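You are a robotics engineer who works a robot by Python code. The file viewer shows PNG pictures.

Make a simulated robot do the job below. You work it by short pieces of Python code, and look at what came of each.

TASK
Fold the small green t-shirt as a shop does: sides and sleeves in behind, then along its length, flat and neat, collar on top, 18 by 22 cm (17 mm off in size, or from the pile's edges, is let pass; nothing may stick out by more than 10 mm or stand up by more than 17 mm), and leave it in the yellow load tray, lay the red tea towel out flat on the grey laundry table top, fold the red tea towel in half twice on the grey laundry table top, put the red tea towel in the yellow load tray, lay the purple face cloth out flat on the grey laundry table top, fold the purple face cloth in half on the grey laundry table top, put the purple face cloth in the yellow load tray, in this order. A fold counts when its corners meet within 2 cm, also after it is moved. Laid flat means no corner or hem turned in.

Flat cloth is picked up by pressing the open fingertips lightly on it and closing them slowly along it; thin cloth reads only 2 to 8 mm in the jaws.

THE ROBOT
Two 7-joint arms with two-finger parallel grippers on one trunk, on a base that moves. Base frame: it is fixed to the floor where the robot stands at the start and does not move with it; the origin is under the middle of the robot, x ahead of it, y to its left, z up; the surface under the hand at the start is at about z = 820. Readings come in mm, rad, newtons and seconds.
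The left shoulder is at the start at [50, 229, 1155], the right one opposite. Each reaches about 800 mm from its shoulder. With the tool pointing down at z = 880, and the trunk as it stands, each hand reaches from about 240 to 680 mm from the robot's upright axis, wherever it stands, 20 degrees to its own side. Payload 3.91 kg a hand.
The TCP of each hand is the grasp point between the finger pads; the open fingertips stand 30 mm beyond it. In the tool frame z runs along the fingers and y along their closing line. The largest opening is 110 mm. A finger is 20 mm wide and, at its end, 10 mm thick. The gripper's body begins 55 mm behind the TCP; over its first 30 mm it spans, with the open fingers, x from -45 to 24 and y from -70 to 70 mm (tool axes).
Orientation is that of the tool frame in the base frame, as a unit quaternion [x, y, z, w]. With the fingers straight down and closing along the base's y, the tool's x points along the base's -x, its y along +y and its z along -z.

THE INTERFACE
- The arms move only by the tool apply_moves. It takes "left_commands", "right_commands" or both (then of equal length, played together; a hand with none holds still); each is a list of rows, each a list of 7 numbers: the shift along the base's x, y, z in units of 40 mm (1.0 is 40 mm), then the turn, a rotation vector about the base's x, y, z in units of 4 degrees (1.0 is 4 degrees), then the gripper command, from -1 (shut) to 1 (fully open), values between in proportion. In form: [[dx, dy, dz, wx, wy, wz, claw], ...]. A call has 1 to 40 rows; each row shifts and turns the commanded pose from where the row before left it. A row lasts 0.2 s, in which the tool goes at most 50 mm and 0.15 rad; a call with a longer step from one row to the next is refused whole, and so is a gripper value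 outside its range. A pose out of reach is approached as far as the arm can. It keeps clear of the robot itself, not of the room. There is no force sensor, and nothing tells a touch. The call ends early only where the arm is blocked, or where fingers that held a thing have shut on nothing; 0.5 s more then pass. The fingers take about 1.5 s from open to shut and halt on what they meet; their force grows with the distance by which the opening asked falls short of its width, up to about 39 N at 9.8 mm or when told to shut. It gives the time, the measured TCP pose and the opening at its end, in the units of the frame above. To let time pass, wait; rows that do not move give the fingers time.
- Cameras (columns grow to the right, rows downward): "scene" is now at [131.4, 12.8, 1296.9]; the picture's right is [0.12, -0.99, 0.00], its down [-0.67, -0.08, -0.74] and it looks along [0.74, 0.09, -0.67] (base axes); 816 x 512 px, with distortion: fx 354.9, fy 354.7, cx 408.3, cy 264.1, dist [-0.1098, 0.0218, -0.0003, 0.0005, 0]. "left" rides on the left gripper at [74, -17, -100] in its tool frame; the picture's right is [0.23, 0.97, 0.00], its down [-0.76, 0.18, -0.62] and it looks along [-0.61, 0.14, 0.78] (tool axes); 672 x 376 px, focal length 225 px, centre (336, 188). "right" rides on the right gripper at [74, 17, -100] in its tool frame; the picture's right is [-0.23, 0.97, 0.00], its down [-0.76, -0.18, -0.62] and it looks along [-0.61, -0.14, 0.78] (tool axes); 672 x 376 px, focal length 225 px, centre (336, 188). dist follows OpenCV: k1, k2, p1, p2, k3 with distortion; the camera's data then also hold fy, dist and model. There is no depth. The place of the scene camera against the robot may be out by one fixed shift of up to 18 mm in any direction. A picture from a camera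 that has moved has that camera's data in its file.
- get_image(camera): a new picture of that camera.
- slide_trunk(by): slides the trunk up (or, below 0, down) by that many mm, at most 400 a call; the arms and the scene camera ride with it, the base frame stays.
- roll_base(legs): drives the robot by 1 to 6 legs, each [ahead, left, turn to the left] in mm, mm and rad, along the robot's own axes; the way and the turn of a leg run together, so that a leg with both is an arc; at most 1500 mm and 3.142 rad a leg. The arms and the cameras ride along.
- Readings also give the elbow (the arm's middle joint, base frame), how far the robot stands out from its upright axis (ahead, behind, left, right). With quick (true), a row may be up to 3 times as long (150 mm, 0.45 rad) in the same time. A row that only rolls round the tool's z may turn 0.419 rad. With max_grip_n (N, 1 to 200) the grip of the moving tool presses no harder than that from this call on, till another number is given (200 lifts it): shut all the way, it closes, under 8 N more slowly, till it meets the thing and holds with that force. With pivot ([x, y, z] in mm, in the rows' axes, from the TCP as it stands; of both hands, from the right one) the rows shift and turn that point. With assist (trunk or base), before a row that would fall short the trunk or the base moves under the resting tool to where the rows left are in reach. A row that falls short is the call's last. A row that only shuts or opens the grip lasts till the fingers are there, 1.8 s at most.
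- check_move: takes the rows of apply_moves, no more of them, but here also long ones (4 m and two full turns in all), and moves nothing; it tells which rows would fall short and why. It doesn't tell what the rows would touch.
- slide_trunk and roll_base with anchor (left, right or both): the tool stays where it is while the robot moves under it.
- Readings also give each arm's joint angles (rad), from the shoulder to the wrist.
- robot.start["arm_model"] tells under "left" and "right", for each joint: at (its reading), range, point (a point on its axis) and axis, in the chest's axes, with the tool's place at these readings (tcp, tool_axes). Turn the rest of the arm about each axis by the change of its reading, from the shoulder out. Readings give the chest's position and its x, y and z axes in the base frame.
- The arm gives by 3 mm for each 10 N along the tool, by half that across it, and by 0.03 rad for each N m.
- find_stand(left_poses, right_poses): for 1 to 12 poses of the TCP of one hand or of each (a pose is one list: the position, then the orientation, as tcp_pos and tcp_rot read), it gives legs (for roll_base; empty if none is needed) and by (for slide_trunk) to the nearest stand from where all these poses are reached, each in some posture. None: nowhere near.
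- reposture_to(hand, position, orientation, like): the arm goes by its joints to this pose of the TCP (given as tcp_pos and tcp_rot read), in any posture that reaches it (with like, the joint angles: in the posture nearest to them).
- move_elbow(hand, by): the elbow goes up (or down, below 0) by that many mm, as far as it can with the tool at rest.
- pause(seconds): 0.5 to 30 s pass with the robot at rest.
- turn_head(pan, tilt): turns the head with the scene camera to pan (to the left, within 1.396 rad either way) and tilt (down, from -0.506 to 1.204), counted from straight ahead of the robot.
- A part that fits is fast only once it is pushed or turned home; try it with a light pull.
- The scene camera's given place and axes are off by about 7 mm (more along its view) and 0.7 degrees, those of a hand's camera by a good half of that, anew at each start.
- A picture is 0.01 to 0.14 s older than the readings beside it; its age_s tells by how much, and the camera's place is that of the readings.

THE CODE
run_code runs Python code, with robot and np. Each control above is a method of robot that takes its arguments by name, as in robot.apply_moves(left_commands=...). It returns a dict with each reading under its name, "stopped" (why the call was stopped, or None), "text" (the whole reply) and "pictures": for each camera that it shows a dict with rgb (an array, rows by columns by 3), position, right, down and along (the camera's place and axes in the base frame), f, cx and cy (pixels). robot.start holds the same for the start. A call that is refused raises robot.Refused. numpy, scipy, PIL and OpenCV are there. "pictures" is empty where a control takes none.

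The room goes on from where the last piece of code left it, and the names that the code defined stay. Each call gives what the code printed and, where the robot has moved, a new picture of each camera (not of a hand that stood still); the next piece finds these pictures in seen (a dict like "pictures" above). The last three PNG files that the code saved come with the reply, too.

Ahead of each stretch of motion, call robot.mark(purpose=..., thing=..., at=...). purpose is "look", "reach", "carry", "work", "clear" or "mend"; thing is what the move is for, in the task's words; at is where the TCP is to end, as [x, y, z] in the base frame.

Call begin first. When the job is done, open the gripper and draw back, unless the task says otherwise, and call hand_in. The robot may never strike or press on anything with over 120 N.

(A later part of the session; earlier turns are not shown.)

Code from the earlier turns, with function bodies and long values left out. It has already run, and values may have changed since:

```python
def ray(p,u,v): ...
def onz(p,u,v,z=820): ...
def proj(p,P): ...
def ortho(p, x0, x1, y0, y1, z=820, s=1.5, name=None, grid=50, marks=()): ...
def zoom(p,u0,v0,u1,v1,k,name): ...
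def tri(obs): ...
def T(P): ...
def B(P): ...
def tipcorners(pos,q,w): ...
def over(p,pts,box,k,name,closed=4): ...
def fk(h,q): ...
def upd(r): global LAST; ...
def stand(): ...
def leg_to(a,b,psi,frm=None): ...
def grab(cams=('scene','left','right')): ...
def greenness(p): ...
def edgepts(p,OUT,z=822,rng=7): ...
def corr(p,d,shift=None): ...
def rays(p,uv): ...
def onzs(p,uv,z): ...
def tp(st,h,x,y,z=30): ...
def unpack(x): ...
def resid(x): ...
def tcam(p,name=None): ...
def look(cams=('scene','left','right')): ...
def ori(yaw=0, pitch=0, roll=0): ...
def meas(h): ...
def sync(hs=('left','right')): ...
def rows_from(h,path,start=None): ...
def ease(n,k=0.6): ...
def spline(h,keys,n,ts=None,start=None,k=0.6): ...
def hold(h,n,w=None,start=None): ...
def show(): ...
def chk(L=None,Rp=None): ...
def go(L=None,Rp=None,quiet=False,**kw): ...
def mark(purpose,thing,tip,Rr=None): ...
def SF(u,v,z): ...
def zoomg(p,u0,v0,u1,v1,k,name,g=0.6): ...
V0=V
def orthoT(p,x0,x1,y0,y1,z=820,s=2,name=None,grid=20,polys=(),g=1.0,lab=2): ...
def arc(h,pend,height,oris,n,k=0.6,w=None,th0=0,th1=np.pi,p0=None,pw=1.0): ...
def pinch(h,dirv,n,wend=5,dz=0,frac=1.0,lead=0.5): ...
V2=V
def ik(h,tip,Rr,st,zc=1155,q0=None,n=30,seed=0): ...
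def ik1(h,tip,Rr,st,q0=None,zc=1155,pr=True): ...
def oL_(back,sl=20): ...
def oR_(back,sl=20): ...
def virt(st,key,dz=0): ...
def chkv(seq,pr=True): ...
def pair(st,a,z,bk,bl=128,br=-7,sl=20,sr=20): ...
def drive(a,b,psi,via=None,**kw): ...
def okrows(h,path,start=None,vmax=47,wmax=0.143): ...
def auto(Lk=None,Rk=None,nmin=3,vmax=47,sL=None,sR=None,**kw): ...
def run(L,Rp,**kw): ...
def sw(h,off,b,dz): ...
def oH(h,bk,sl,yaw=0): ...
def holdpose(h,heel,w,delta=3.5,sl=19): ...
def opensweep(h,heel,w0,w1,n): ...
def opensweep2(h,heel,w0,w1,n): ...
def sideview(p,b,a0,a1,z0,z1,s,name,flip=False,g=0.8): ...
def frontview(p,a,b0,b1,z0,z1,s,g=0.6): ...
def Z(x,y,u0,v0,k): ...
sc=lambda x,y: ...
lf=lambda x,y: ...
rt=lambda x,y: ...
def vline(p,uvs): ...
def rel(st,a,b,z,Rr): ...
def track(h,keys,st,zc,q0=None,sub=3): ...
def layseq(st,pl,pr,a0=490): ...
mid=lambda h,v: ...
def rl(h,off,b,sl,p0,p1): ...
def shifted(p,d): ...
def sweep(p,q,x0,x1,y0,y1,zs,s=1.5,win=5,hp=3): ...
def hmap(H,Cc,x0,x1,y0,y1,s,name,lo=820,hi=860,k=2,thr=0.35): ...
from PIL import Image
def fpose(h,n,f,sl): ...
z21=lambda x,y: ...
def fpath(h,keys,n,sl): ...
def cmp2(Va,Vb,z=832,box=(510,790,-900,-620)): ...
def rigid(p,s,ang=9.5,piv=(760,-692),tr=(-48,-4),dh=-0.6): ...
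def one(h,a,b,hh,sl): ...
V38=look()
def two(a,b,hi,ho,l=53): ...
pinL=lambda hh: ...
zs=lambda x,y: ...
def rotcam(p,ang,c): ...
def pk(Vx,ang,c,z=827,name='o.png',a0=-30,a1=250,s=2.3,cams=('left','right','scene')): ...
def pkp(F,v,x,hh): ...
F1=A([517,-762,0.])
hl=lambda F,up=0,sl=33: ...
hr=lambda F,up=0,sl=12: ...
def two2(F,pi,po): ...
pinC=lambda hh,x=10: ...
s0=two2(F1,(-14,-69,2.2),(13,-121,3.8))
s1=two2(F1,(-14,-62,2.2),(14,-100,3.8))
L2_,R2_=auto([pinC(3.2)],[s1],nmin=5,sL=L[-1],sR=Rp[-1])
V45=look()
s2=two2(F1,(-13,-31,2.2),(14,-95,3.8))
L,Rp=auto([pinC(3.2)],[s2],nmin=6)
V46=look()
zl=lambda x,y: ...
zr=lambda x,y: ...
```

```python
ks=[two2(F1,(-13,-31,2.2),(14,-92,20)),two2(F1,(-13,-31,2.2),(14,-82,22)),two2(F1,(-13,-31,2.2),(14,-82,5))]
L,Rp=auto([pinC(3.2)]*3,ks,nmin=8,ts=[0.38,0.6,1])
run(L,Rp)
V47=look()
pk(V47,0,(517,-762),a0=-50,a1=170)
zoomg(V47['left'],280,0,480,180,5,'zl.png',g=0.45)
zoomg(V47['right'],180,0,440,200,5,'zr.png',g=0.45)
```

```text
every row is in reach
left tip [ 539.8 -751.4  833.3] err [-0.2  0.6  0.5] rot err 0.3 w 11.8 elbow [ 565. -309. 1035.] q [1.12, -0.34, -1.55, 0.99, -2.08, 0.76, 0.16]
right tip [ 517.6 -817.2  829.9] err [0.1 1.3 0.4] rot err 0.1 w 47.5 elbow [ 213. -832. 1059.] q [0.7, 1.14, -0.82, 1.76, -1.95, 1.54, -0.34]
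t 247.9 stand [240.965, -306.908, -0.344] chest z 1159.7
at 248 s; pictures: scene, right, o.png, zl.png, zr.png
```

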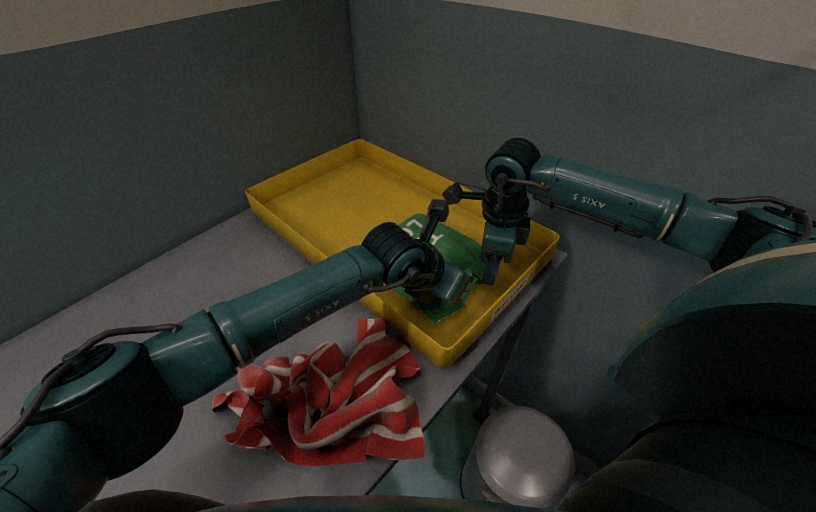

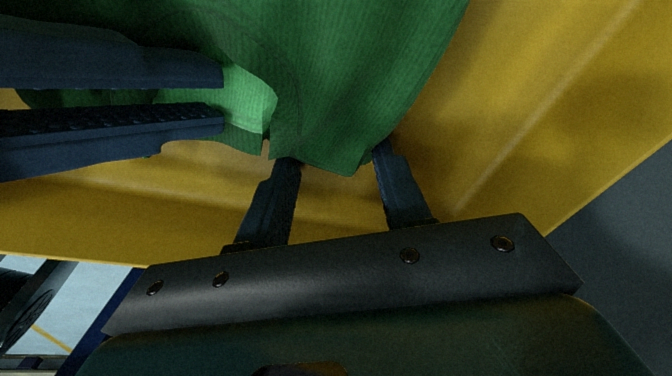

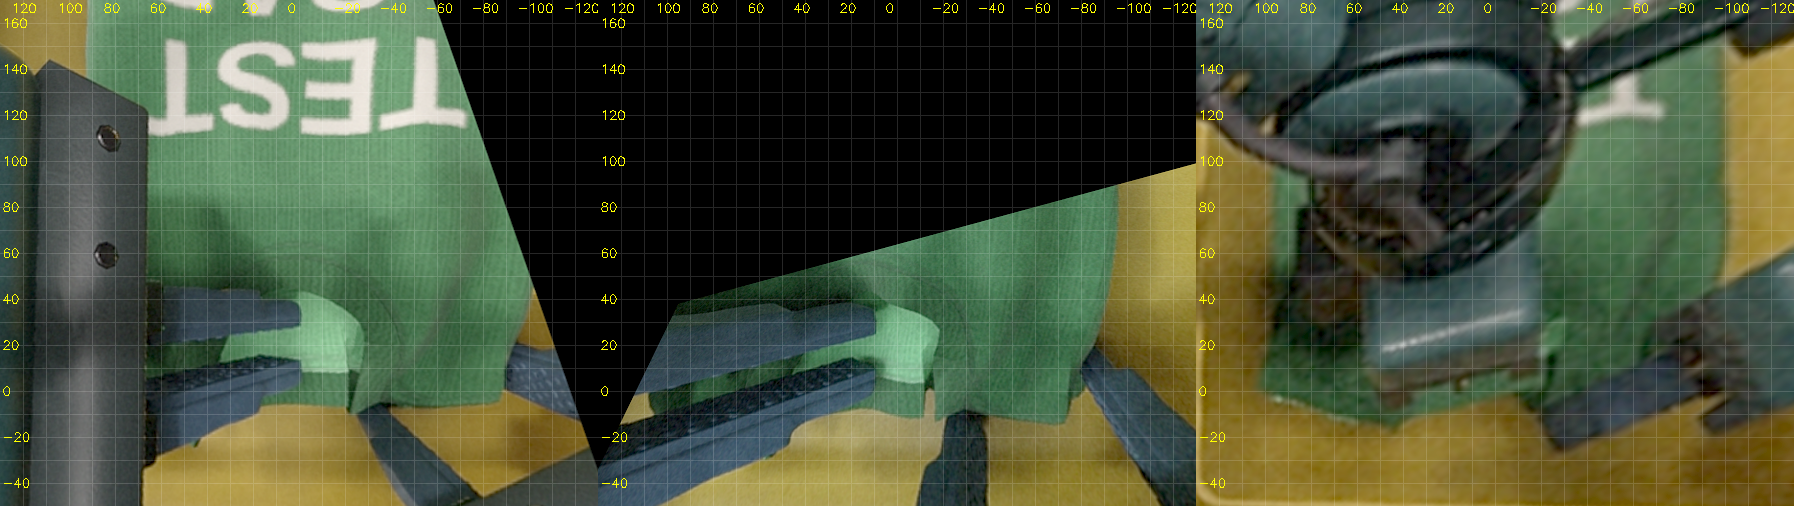

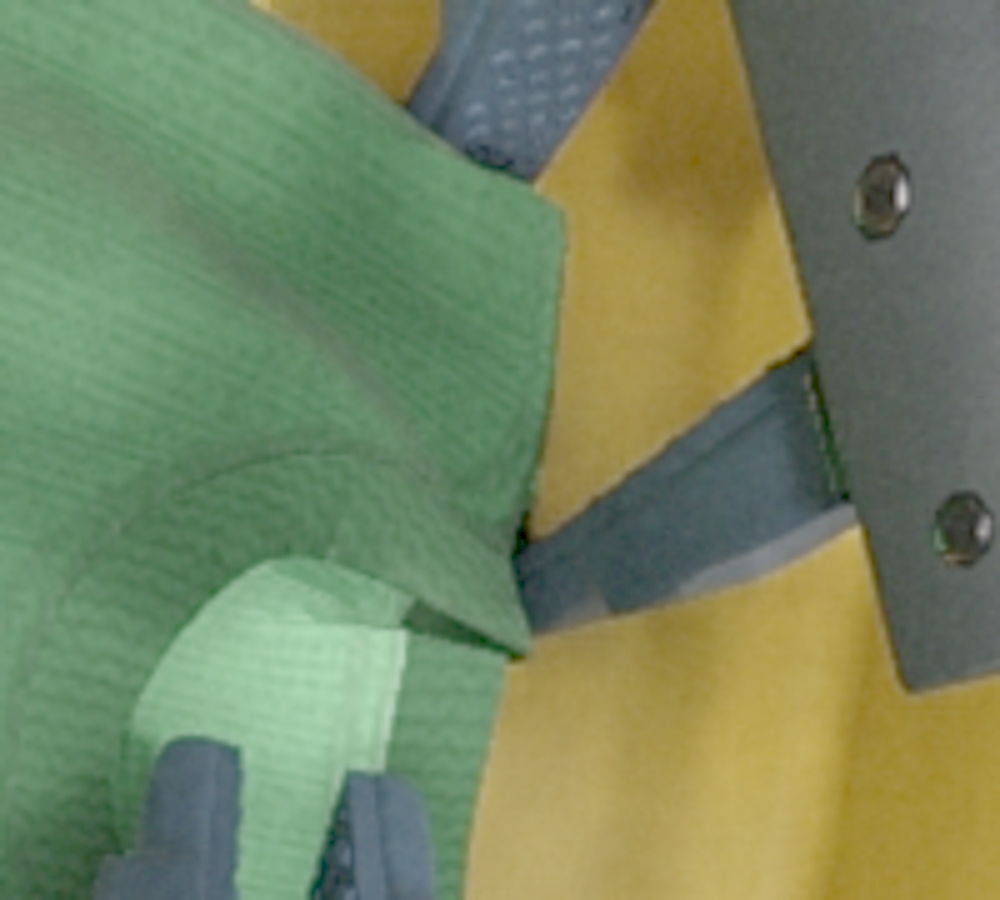

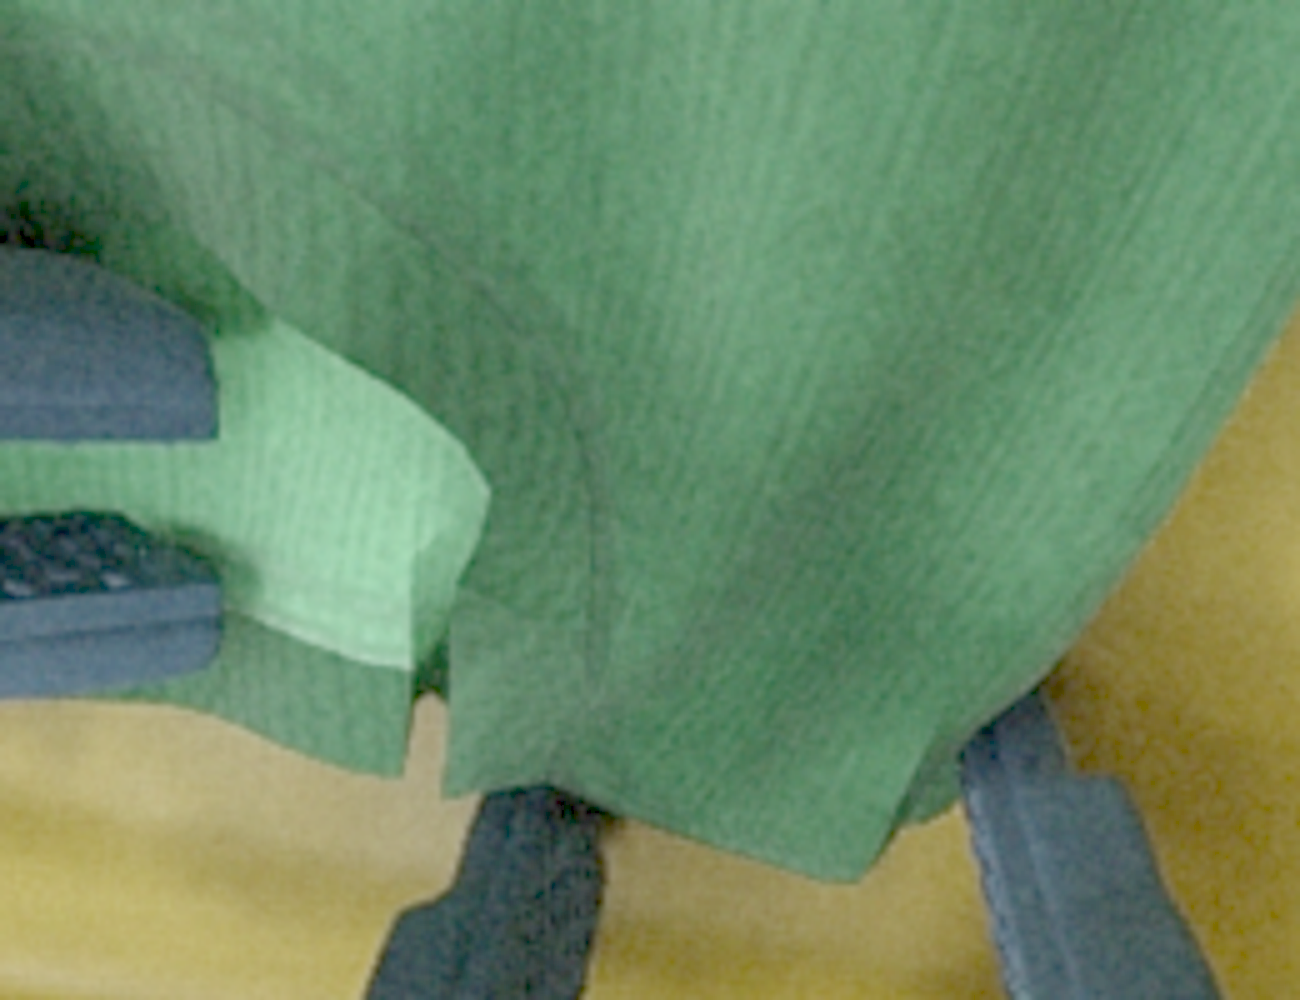

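```python
ks=[two2(F1,(-13,-31,2.2),(14,-88,16)),two2(F1,(-13,-31,2.2),(14,-82,29)),two2(F1,(-13,-31,2.2),(15,-73,27)),two2(F1,(-13,-31,2.2),(15,-75,5.5))]
L,Rp=auto([pinC(3.2)]*4,ks,nmin=9,ts=[0.25,0.45,0.6,1])
ok=run(L,Rp)
V48=look()
pk(V48,0,(517,-762),a0=-50,a1=170)
zoomg(V48['left'],280,0,480,180,5,'zl.png',g=0.45)
zoomg(V48['right'],180,0,440,200,5,'zr.png',g=0.45)
```

```text
every row is in reach
left tip [ 539.5 -751.4  833.4] err [-0.5  0.6  0.6] rot err 0.3 w 11.8 elbow [ 565. -310. 1035.] q [1.12, -0.34, -1.55, 0.99, -2.08, 0.76, 0.16]
right tip [ 518.4 -813.5  831. ] err [0.4 1.5 1.1] rot err 0.3 w 42.0 elbow [ 212. -833. 1062.] q [0.71, 1.15, -0.84, 1.78, -1.96, 1.53, -0.4]
t 250.4 stand [240.965, -306.908, -0.344] chest z 1159.7
at 250 s; pictures: scene, right, o.png, zl.png, zr.png
```

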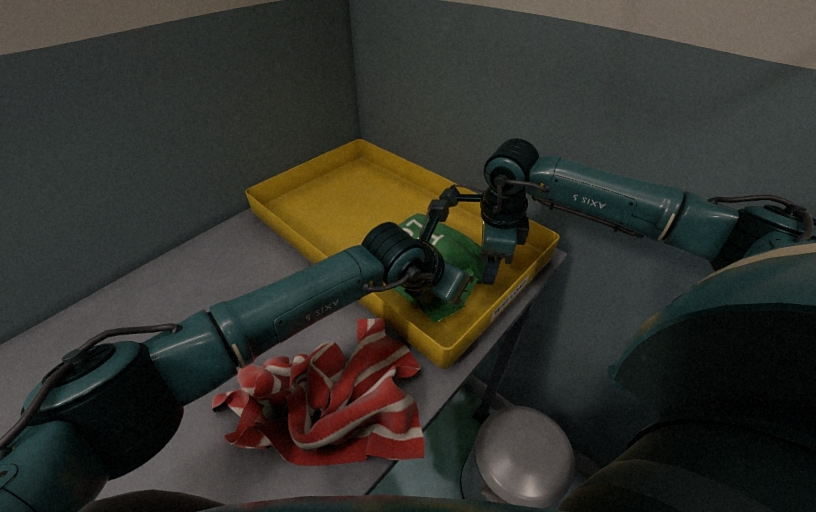

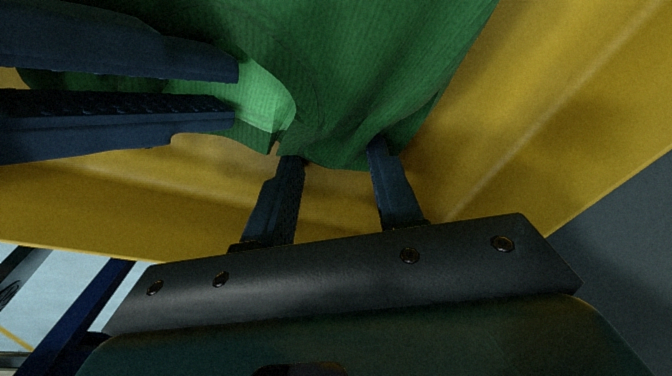

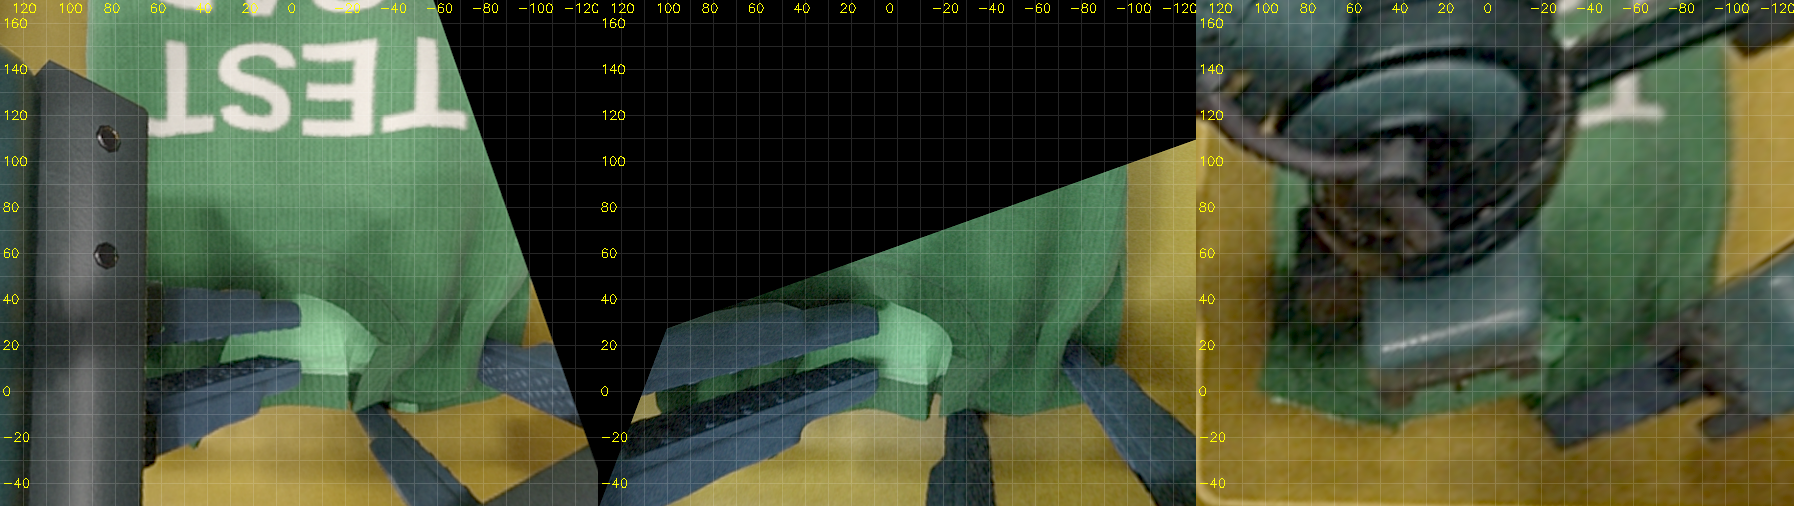

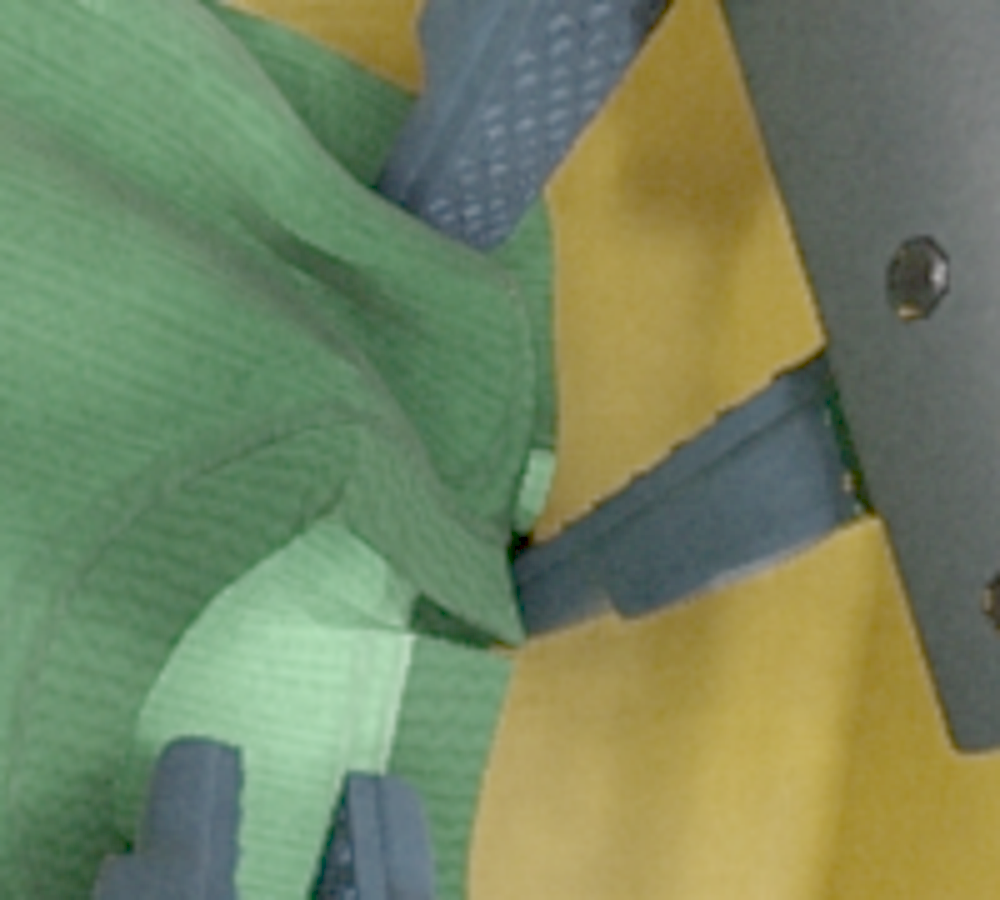

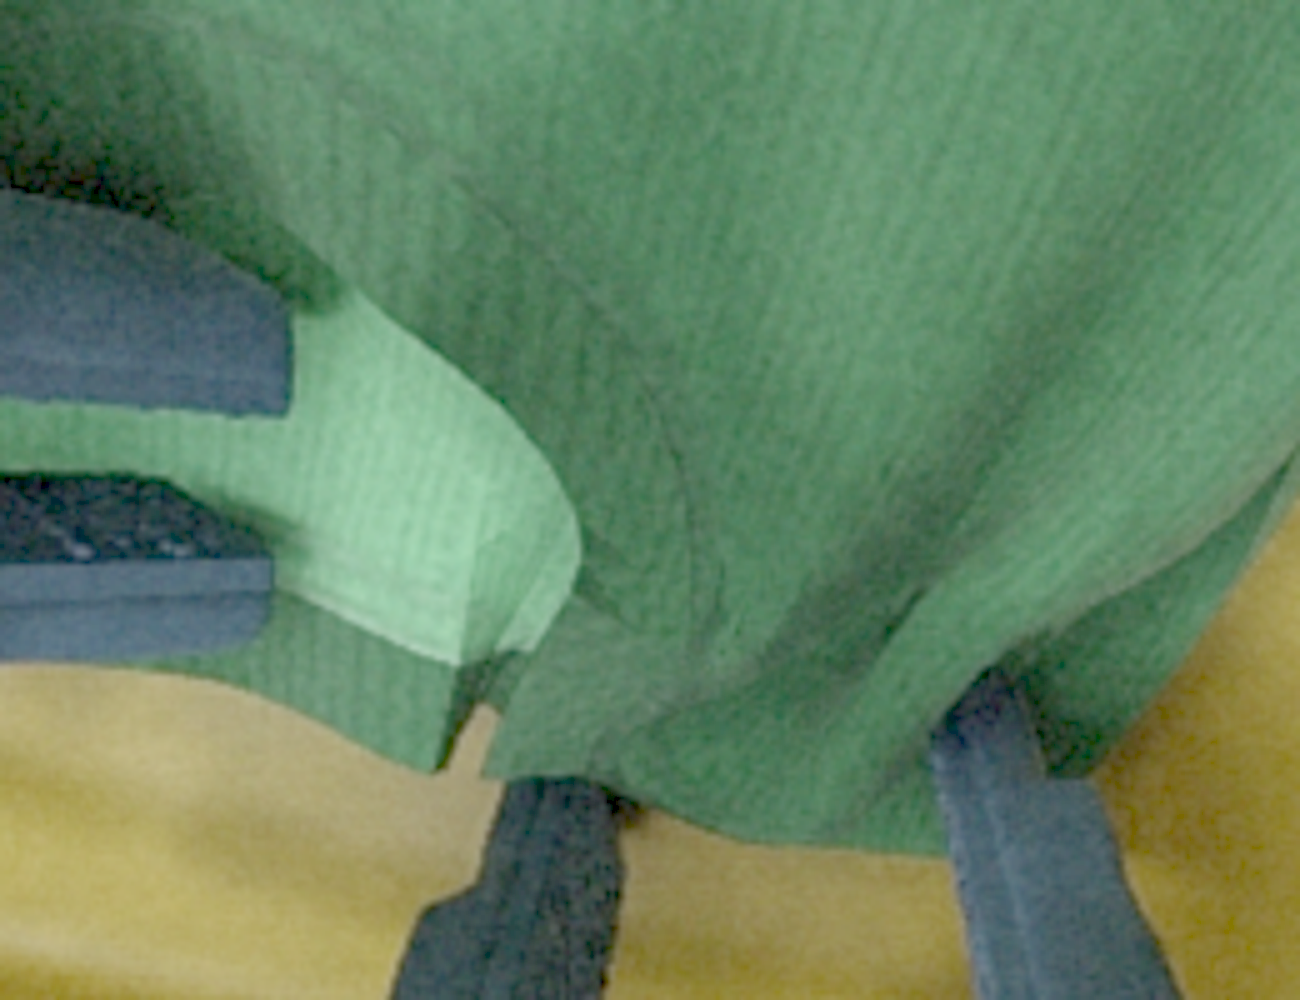

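```python
ks=[two2(F1,(-16,-32,10),(15,-76,9)),two2(F1,(-14,-42,35),(17,-88,35)),two2(F1,(5,-72,62),(40,-112,60))]
L,Rp=auto([pinC(3.2)]*3,ks,nmin=6)
ok=run(L,Rp)
V49=look()
pk(V49,0,(517,-762),a0=-50,a1=170)
zoomg(V49['left'],230,0,430,180,5,'zl.png',g=0.45)
zoomg(V49['right'],140,0,400,200,5,'zr.png',g=0.45)
```

```text
every row is in reach
left tip [ 539.4 -751.4  833.4] err [-0.6  0.6  0.6] rot err 0.3 w 11.8 elbow [ 566. -309. 1035.] q [1.12, -0.34, -1.55, 0.99, -2.08, 0.76, 0.16]
right tip [ 539.2 -852.4  886.9] err [-0.3  1.6  0. ] rot err 0.3 w 44.9 elbow [ 248. -834. 1071.] q [0.91, 1.07, -0.82, 1.54, -1.85, 1.74, -0.74]
t 252.1 stand [240.965, -306.908, -0.344] chest z 1159.7
at 252 s; pictures: scene, right, o.png, zl.png, zr.png
```

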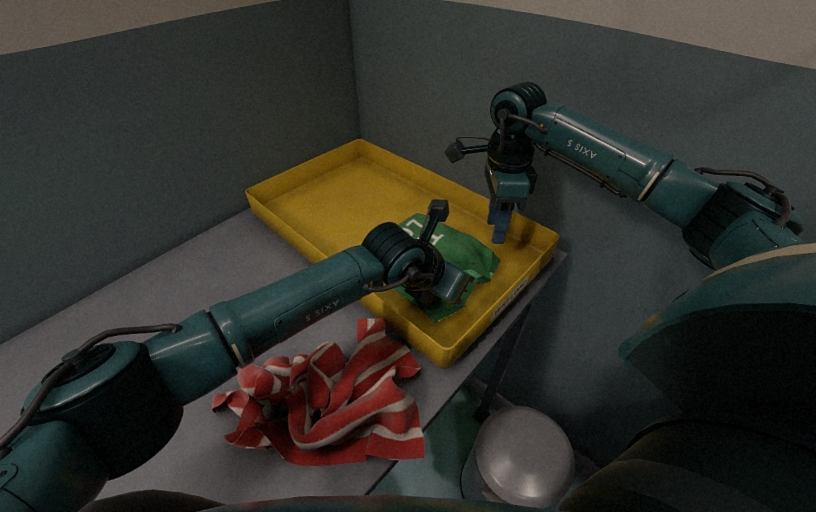

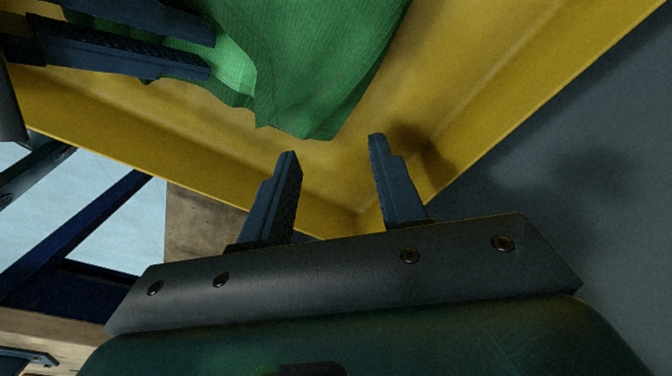

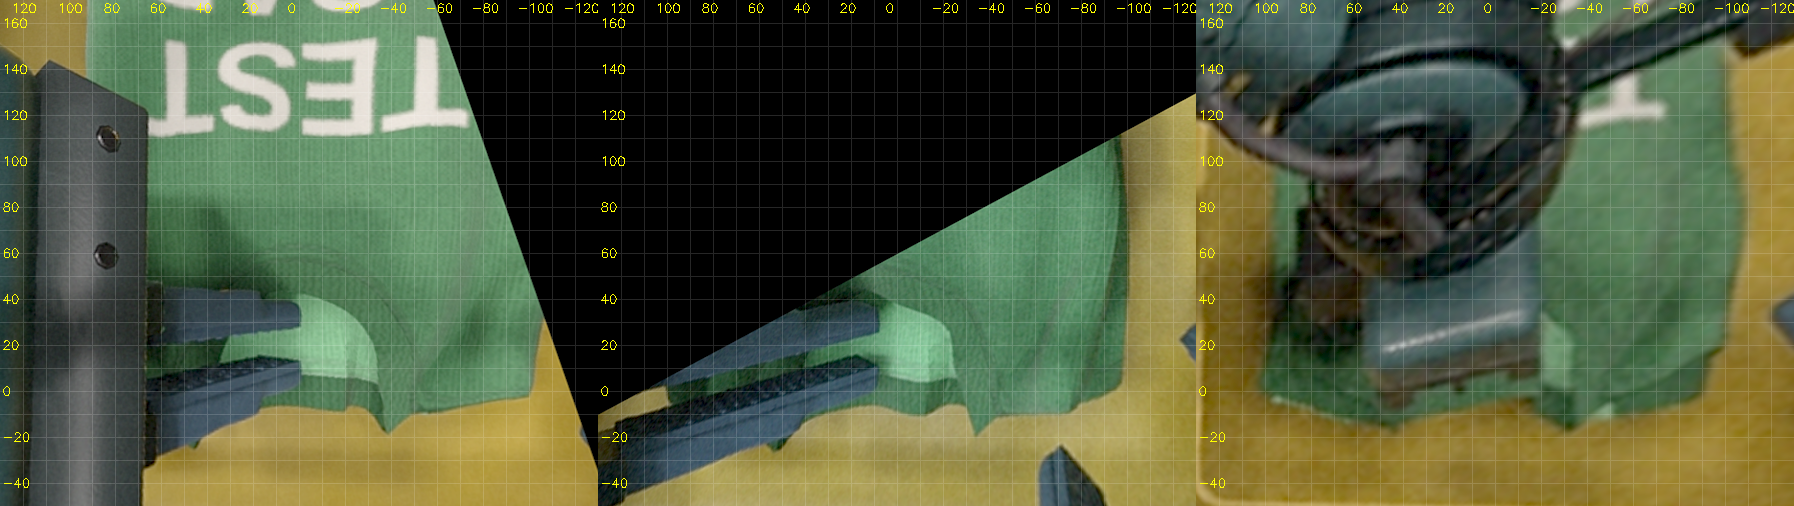

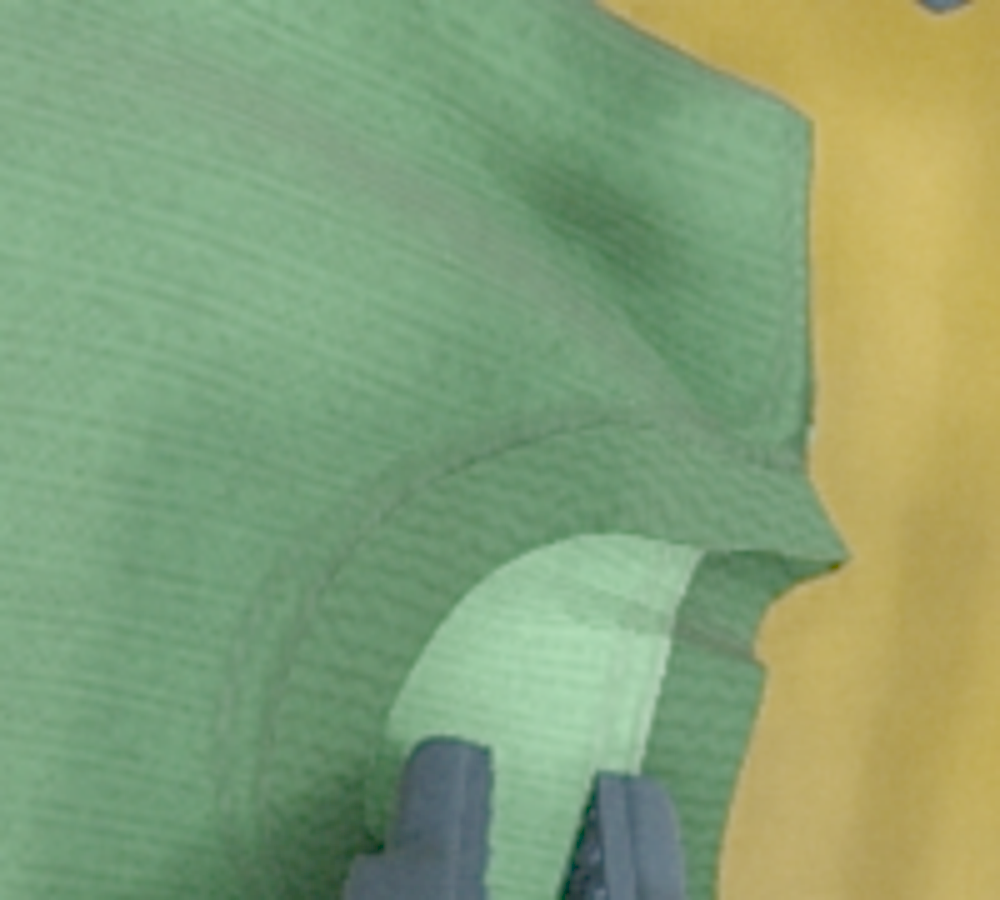

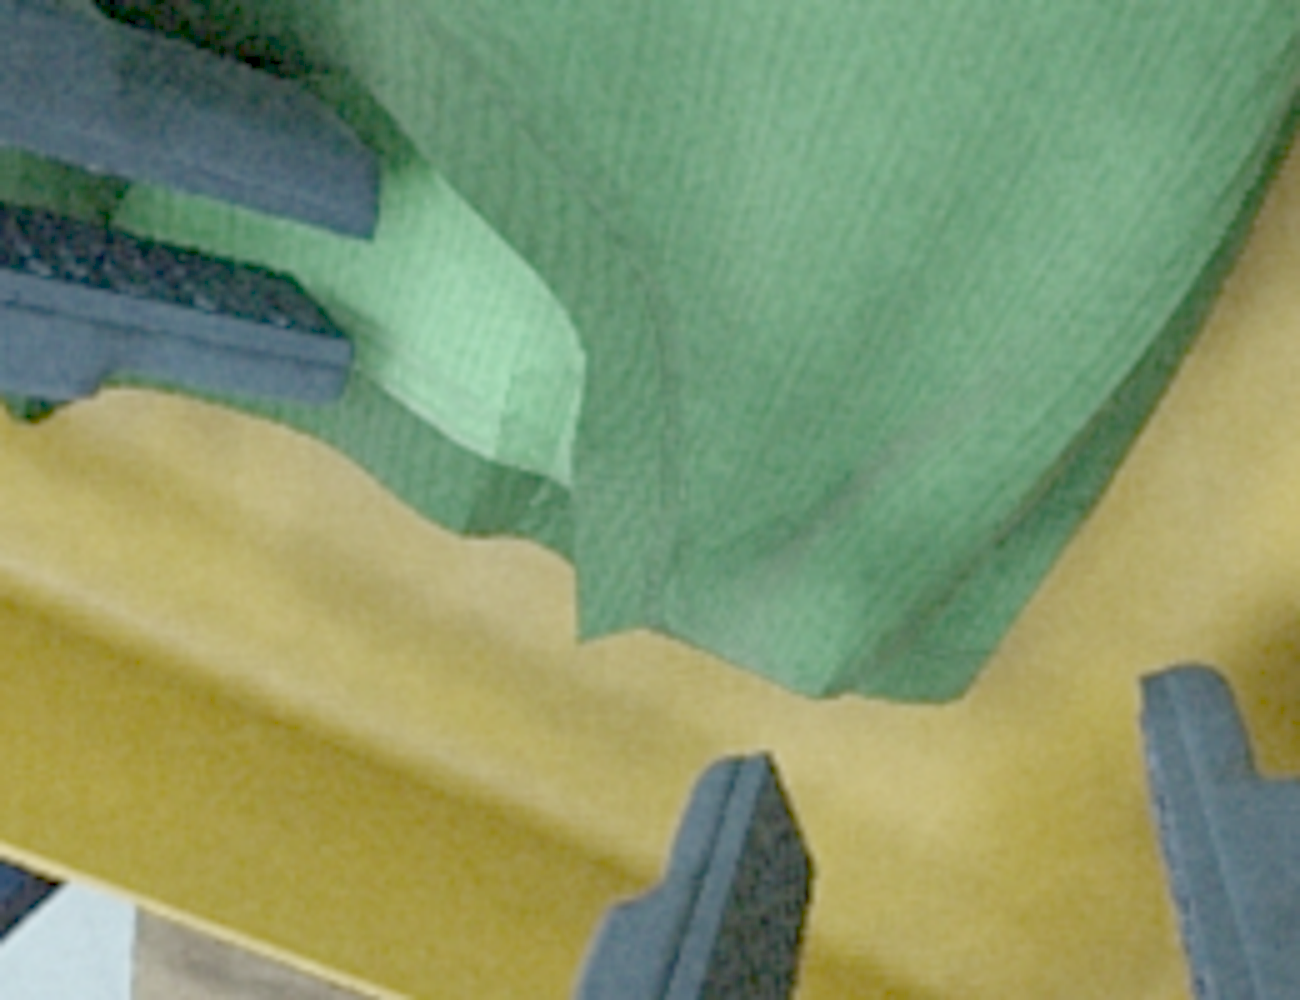

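```python
ks=[two2(F1,(12,-60,36),(50,-74,36)),two2(F1,(12,-60,13.5),(50,-74,14)),two2(F1,(13,-76,12.5),(51,-83,13)),two2(F1,(13,-77,8),(51,-83,9)),two2(F1,(13,-77,25),(51,-83,26)),two2(F1,(25,-85,70),(65,-90,70))]
L,Rp=auto([pinC(3.2)]*4+[pinC(8),pinC(70,70)],ks,nmin=16,ts=[0.25,0.42,0.62,0.72,0.82,1])
ok=run(L,Rp)
V50=look()
pk(V50,0,(517,-762))
zoomg(V50['scene'],370,205,520,335,7,'z.png',g=0.5)
```

```text
every row is in reach
left tip [ 539.5 -691.8  899.5] err [-0.5  0.2 -0.1] rot err 0.3 w 11.8 elbow [ 618. -255. 1056.] q [1.22, -0.11, -1.5, 1.44, -2.13, 0.94, 0.37]
right tip [ 562.2 -848.2  895.5] err [ 0.2  1.3 -0.2] rot err 0.3 w 29.8 elbow [ 264. -833. 1076.] q [0.99, 1.03, -0.88, 1.51, -1.87, 1.72, -1.43]
t 255.7 stand [240.965, -306.908, -0.344] chest z 1159.7
at 256 s; pictures: scene, right, left, o.png, z.png
```

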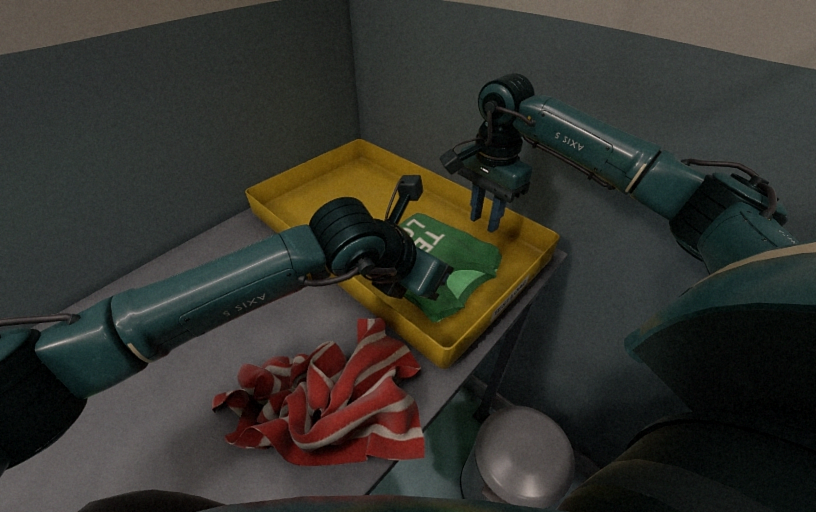

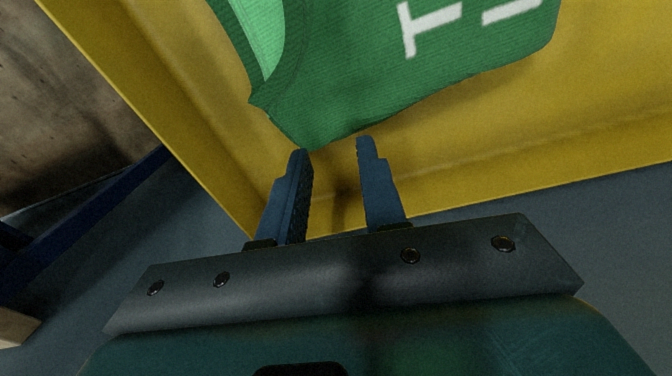

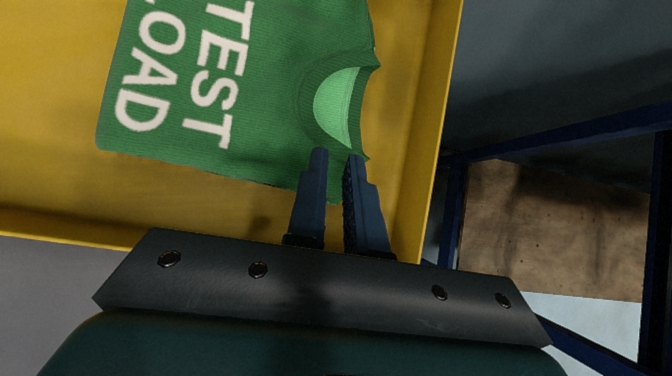

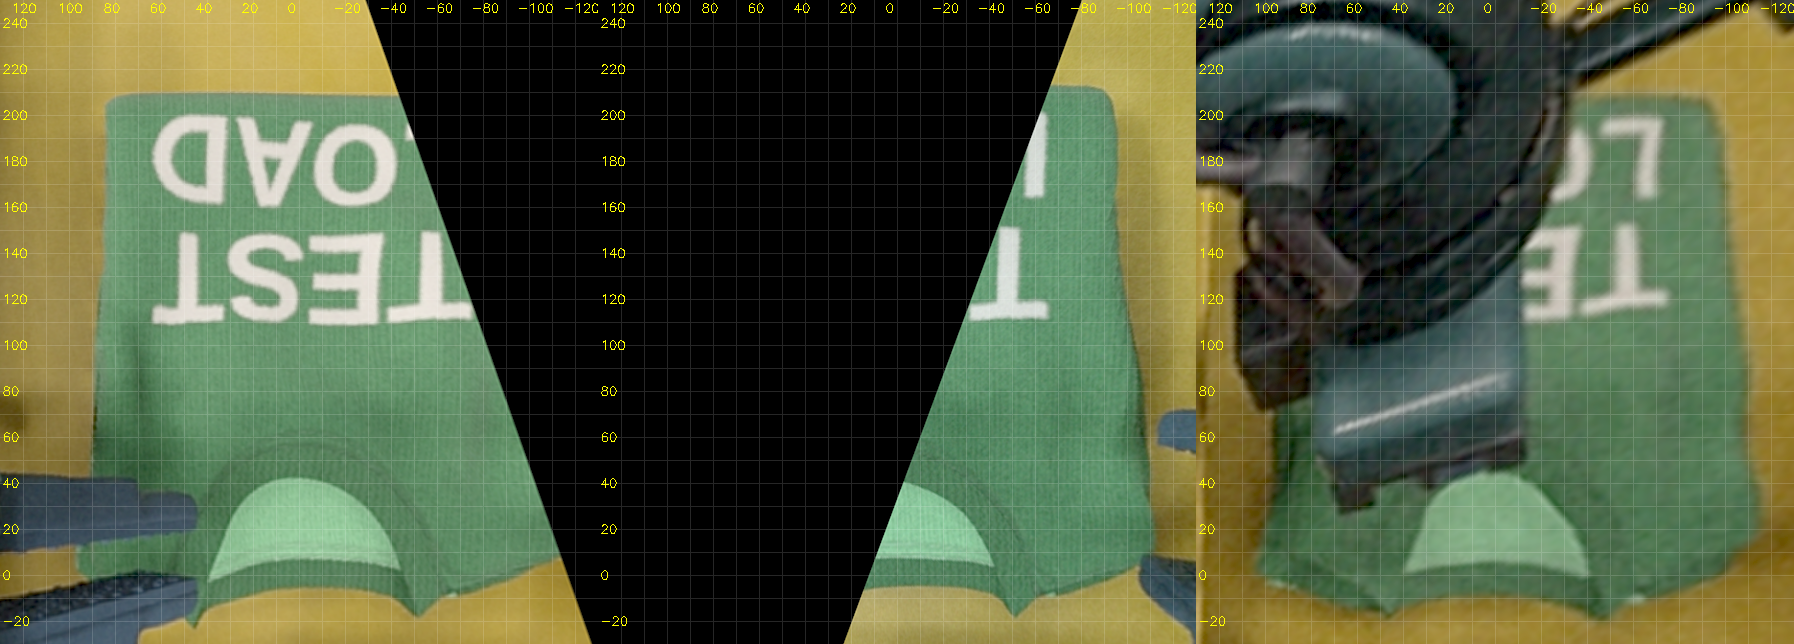

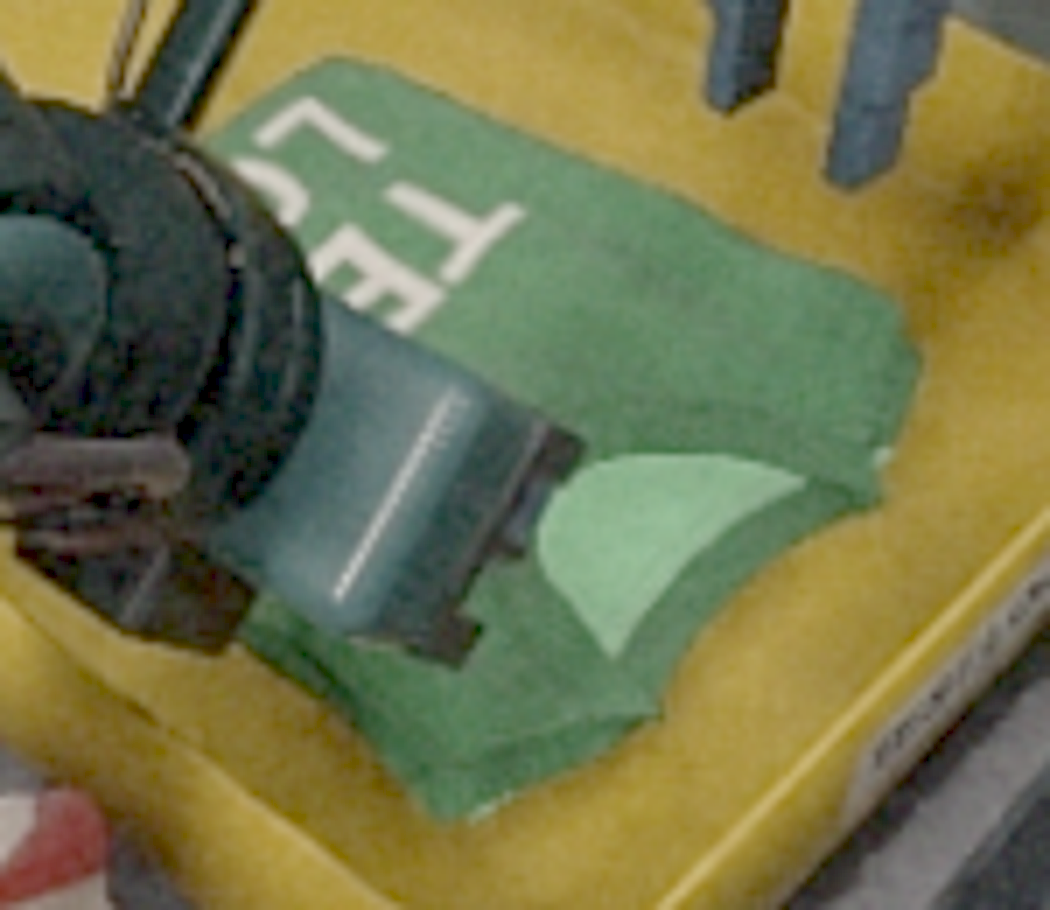

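```python
H,Cc=sweep(V38['left'],V38['right'],510,690,-860,-650,np.arange(818,865,0.75),s=2.5,win=5,hp=2)
hmap(H,Cc,510,690,-860,-650,2.5,'h.png',thr=0.25)
a=orthoT(V0['scene'],440,640,-140,240,z=822,s=3,g=0.7,grid=10);b=orthoT(V2['scene'],440,640,-140,240,z=824,s=3,g=0.7,grid=10)
Image.fromarray(np.vstack([a,b])).save('o.png')
zoomg(V50['right'],220,30,480,170,5,'zr.png',g=0.45)
```

```text
at 256 s; pictures: h.png, o.png, zr.png
```

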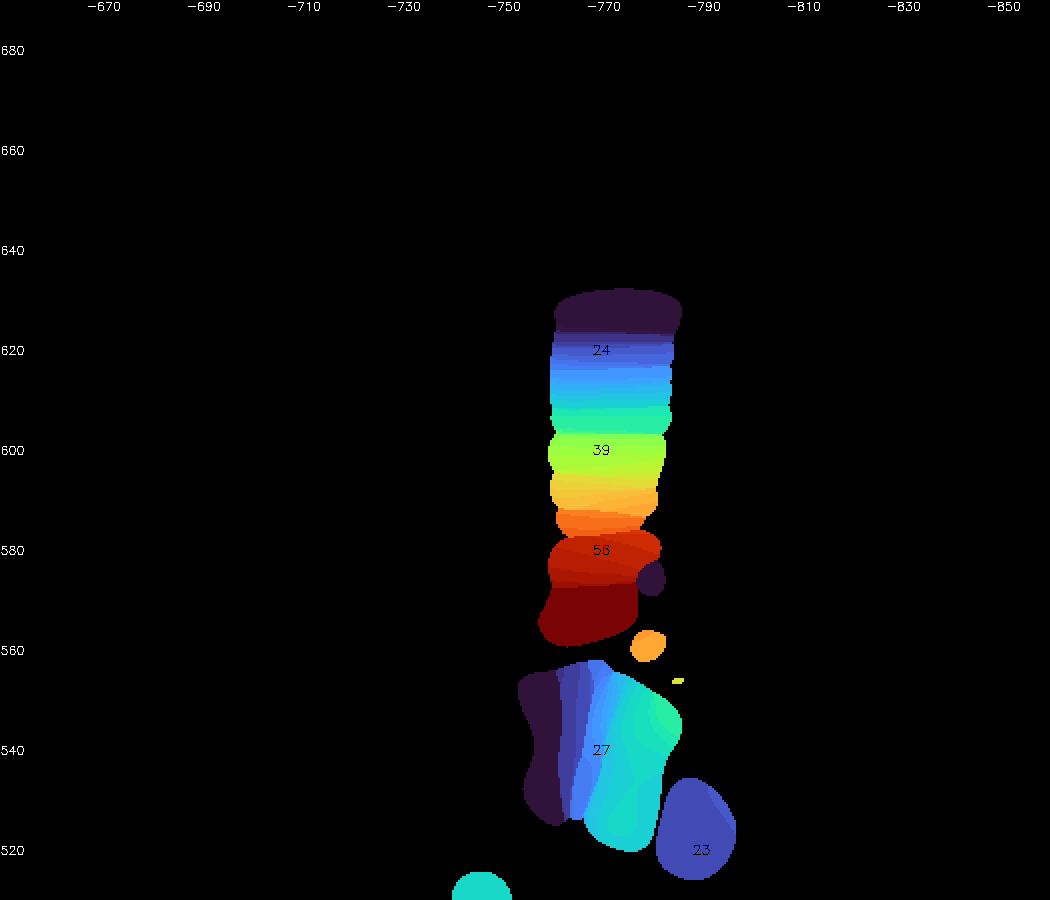

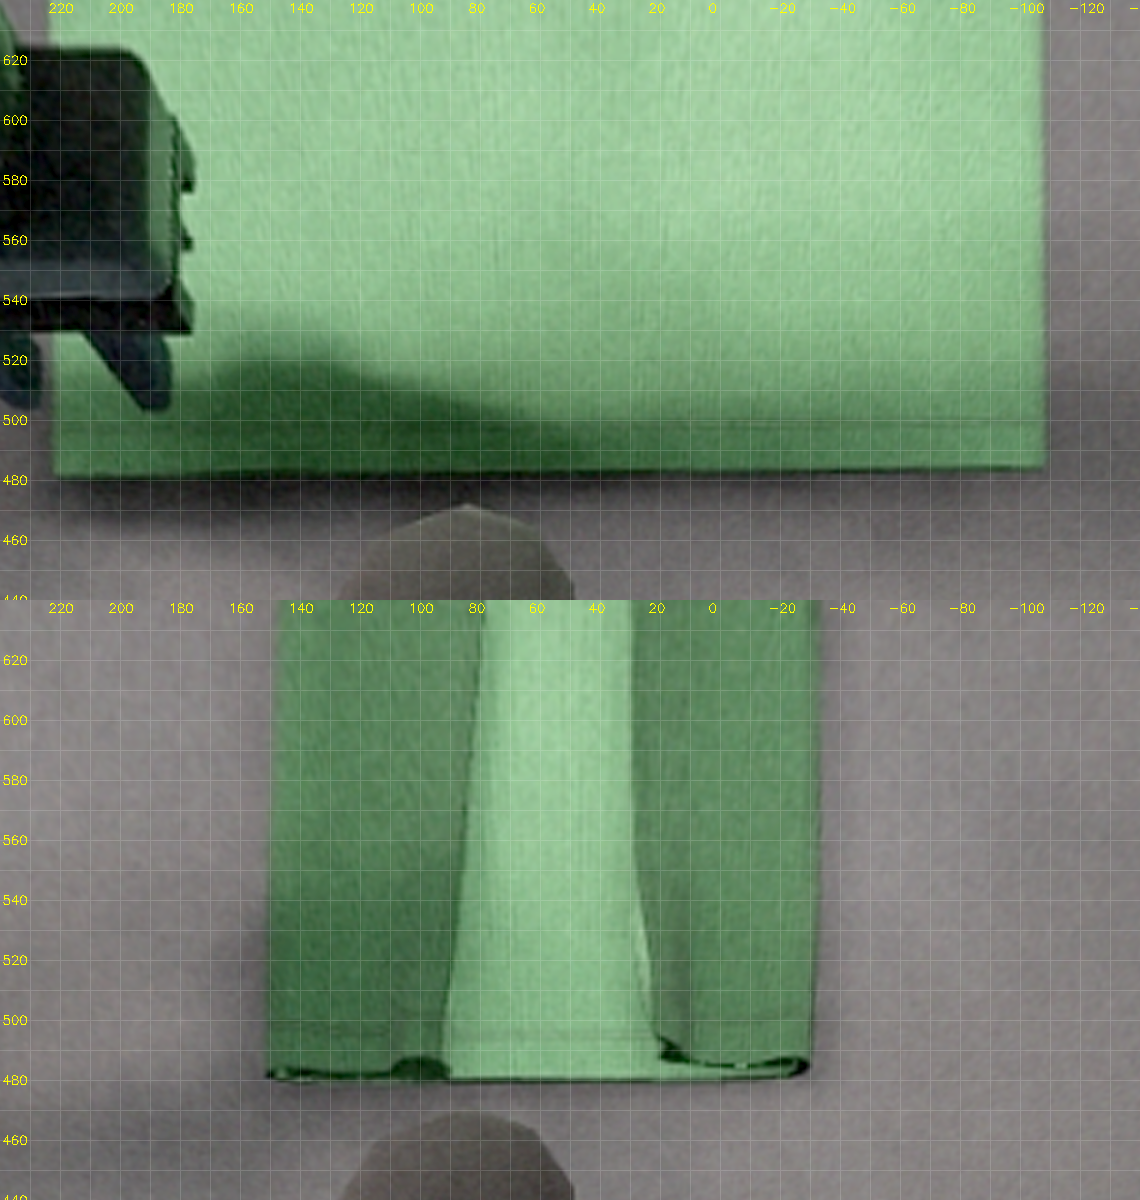

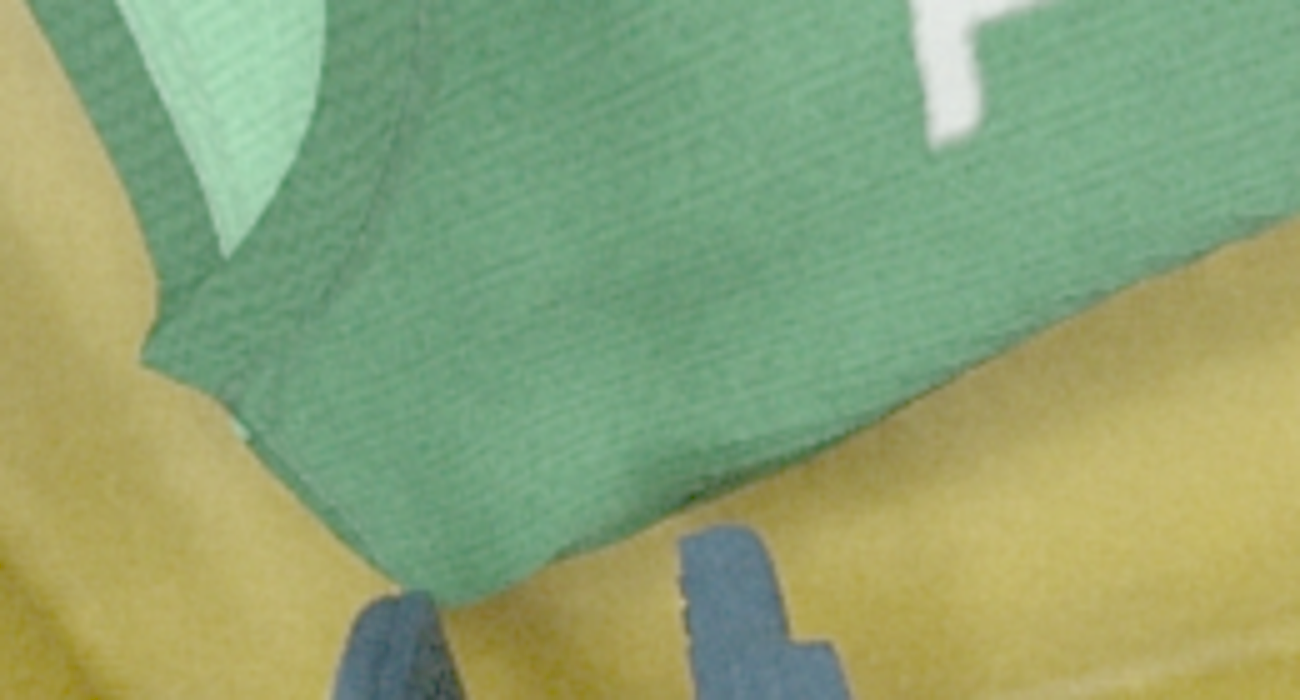

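```python
sqL=lambda d,up=0:fpose('left',pkp(F1,14,68-d,6.3+up),pkp(F1,54,66-0.8*d,8+up),28+d*0.22)
sqR=lambda d,up=0:fpose('right',pkp(F1,18,-88+d,6.8+up),pkp(F1,58,-86+0.8*d,8.5+up),12+d*0.25)
L,Rp=auto([sqL(0,30),sqL(0)],[sqR(0,30),sqR(0)],nmin=5)
for s in ease(6,0.6): L.append(sqL(20*s));Rp.append(sqR(30*s))
mark('mend','small green t-shirt',L[-1][0],L[-1][1])
run(L,Rp)
V51=look()
pk(V51,0,(517,-762))
zoomg(V51['scene'],370,205,520,335,7,'z.png',g=0.5)
```

```text
every row is in reach
left tip [ 550.7 -712.8  836.1] err [-0.3  0.2  1.1] rot err 0.4 w 30.2 elbow [ 584. -300. 1053.] q [1.2, -0.29, -1.61, 1.14, -2.14, 0.96, 0.33]
right tip [ 554.7 -820.   836.7] err [-0.3  2.   0. ] rot err 0.1 w 29.8 elbow [ 246. -828. 1053.] q [0.8, 1.04, -0.81, 1.37, -1.59, 1.54, -1.64]
t 258.5 stand [240.965, -306.908, -0.342] chest z 1159.7
at 260 s; pictures: scene, right, left, o.png, z.png
```

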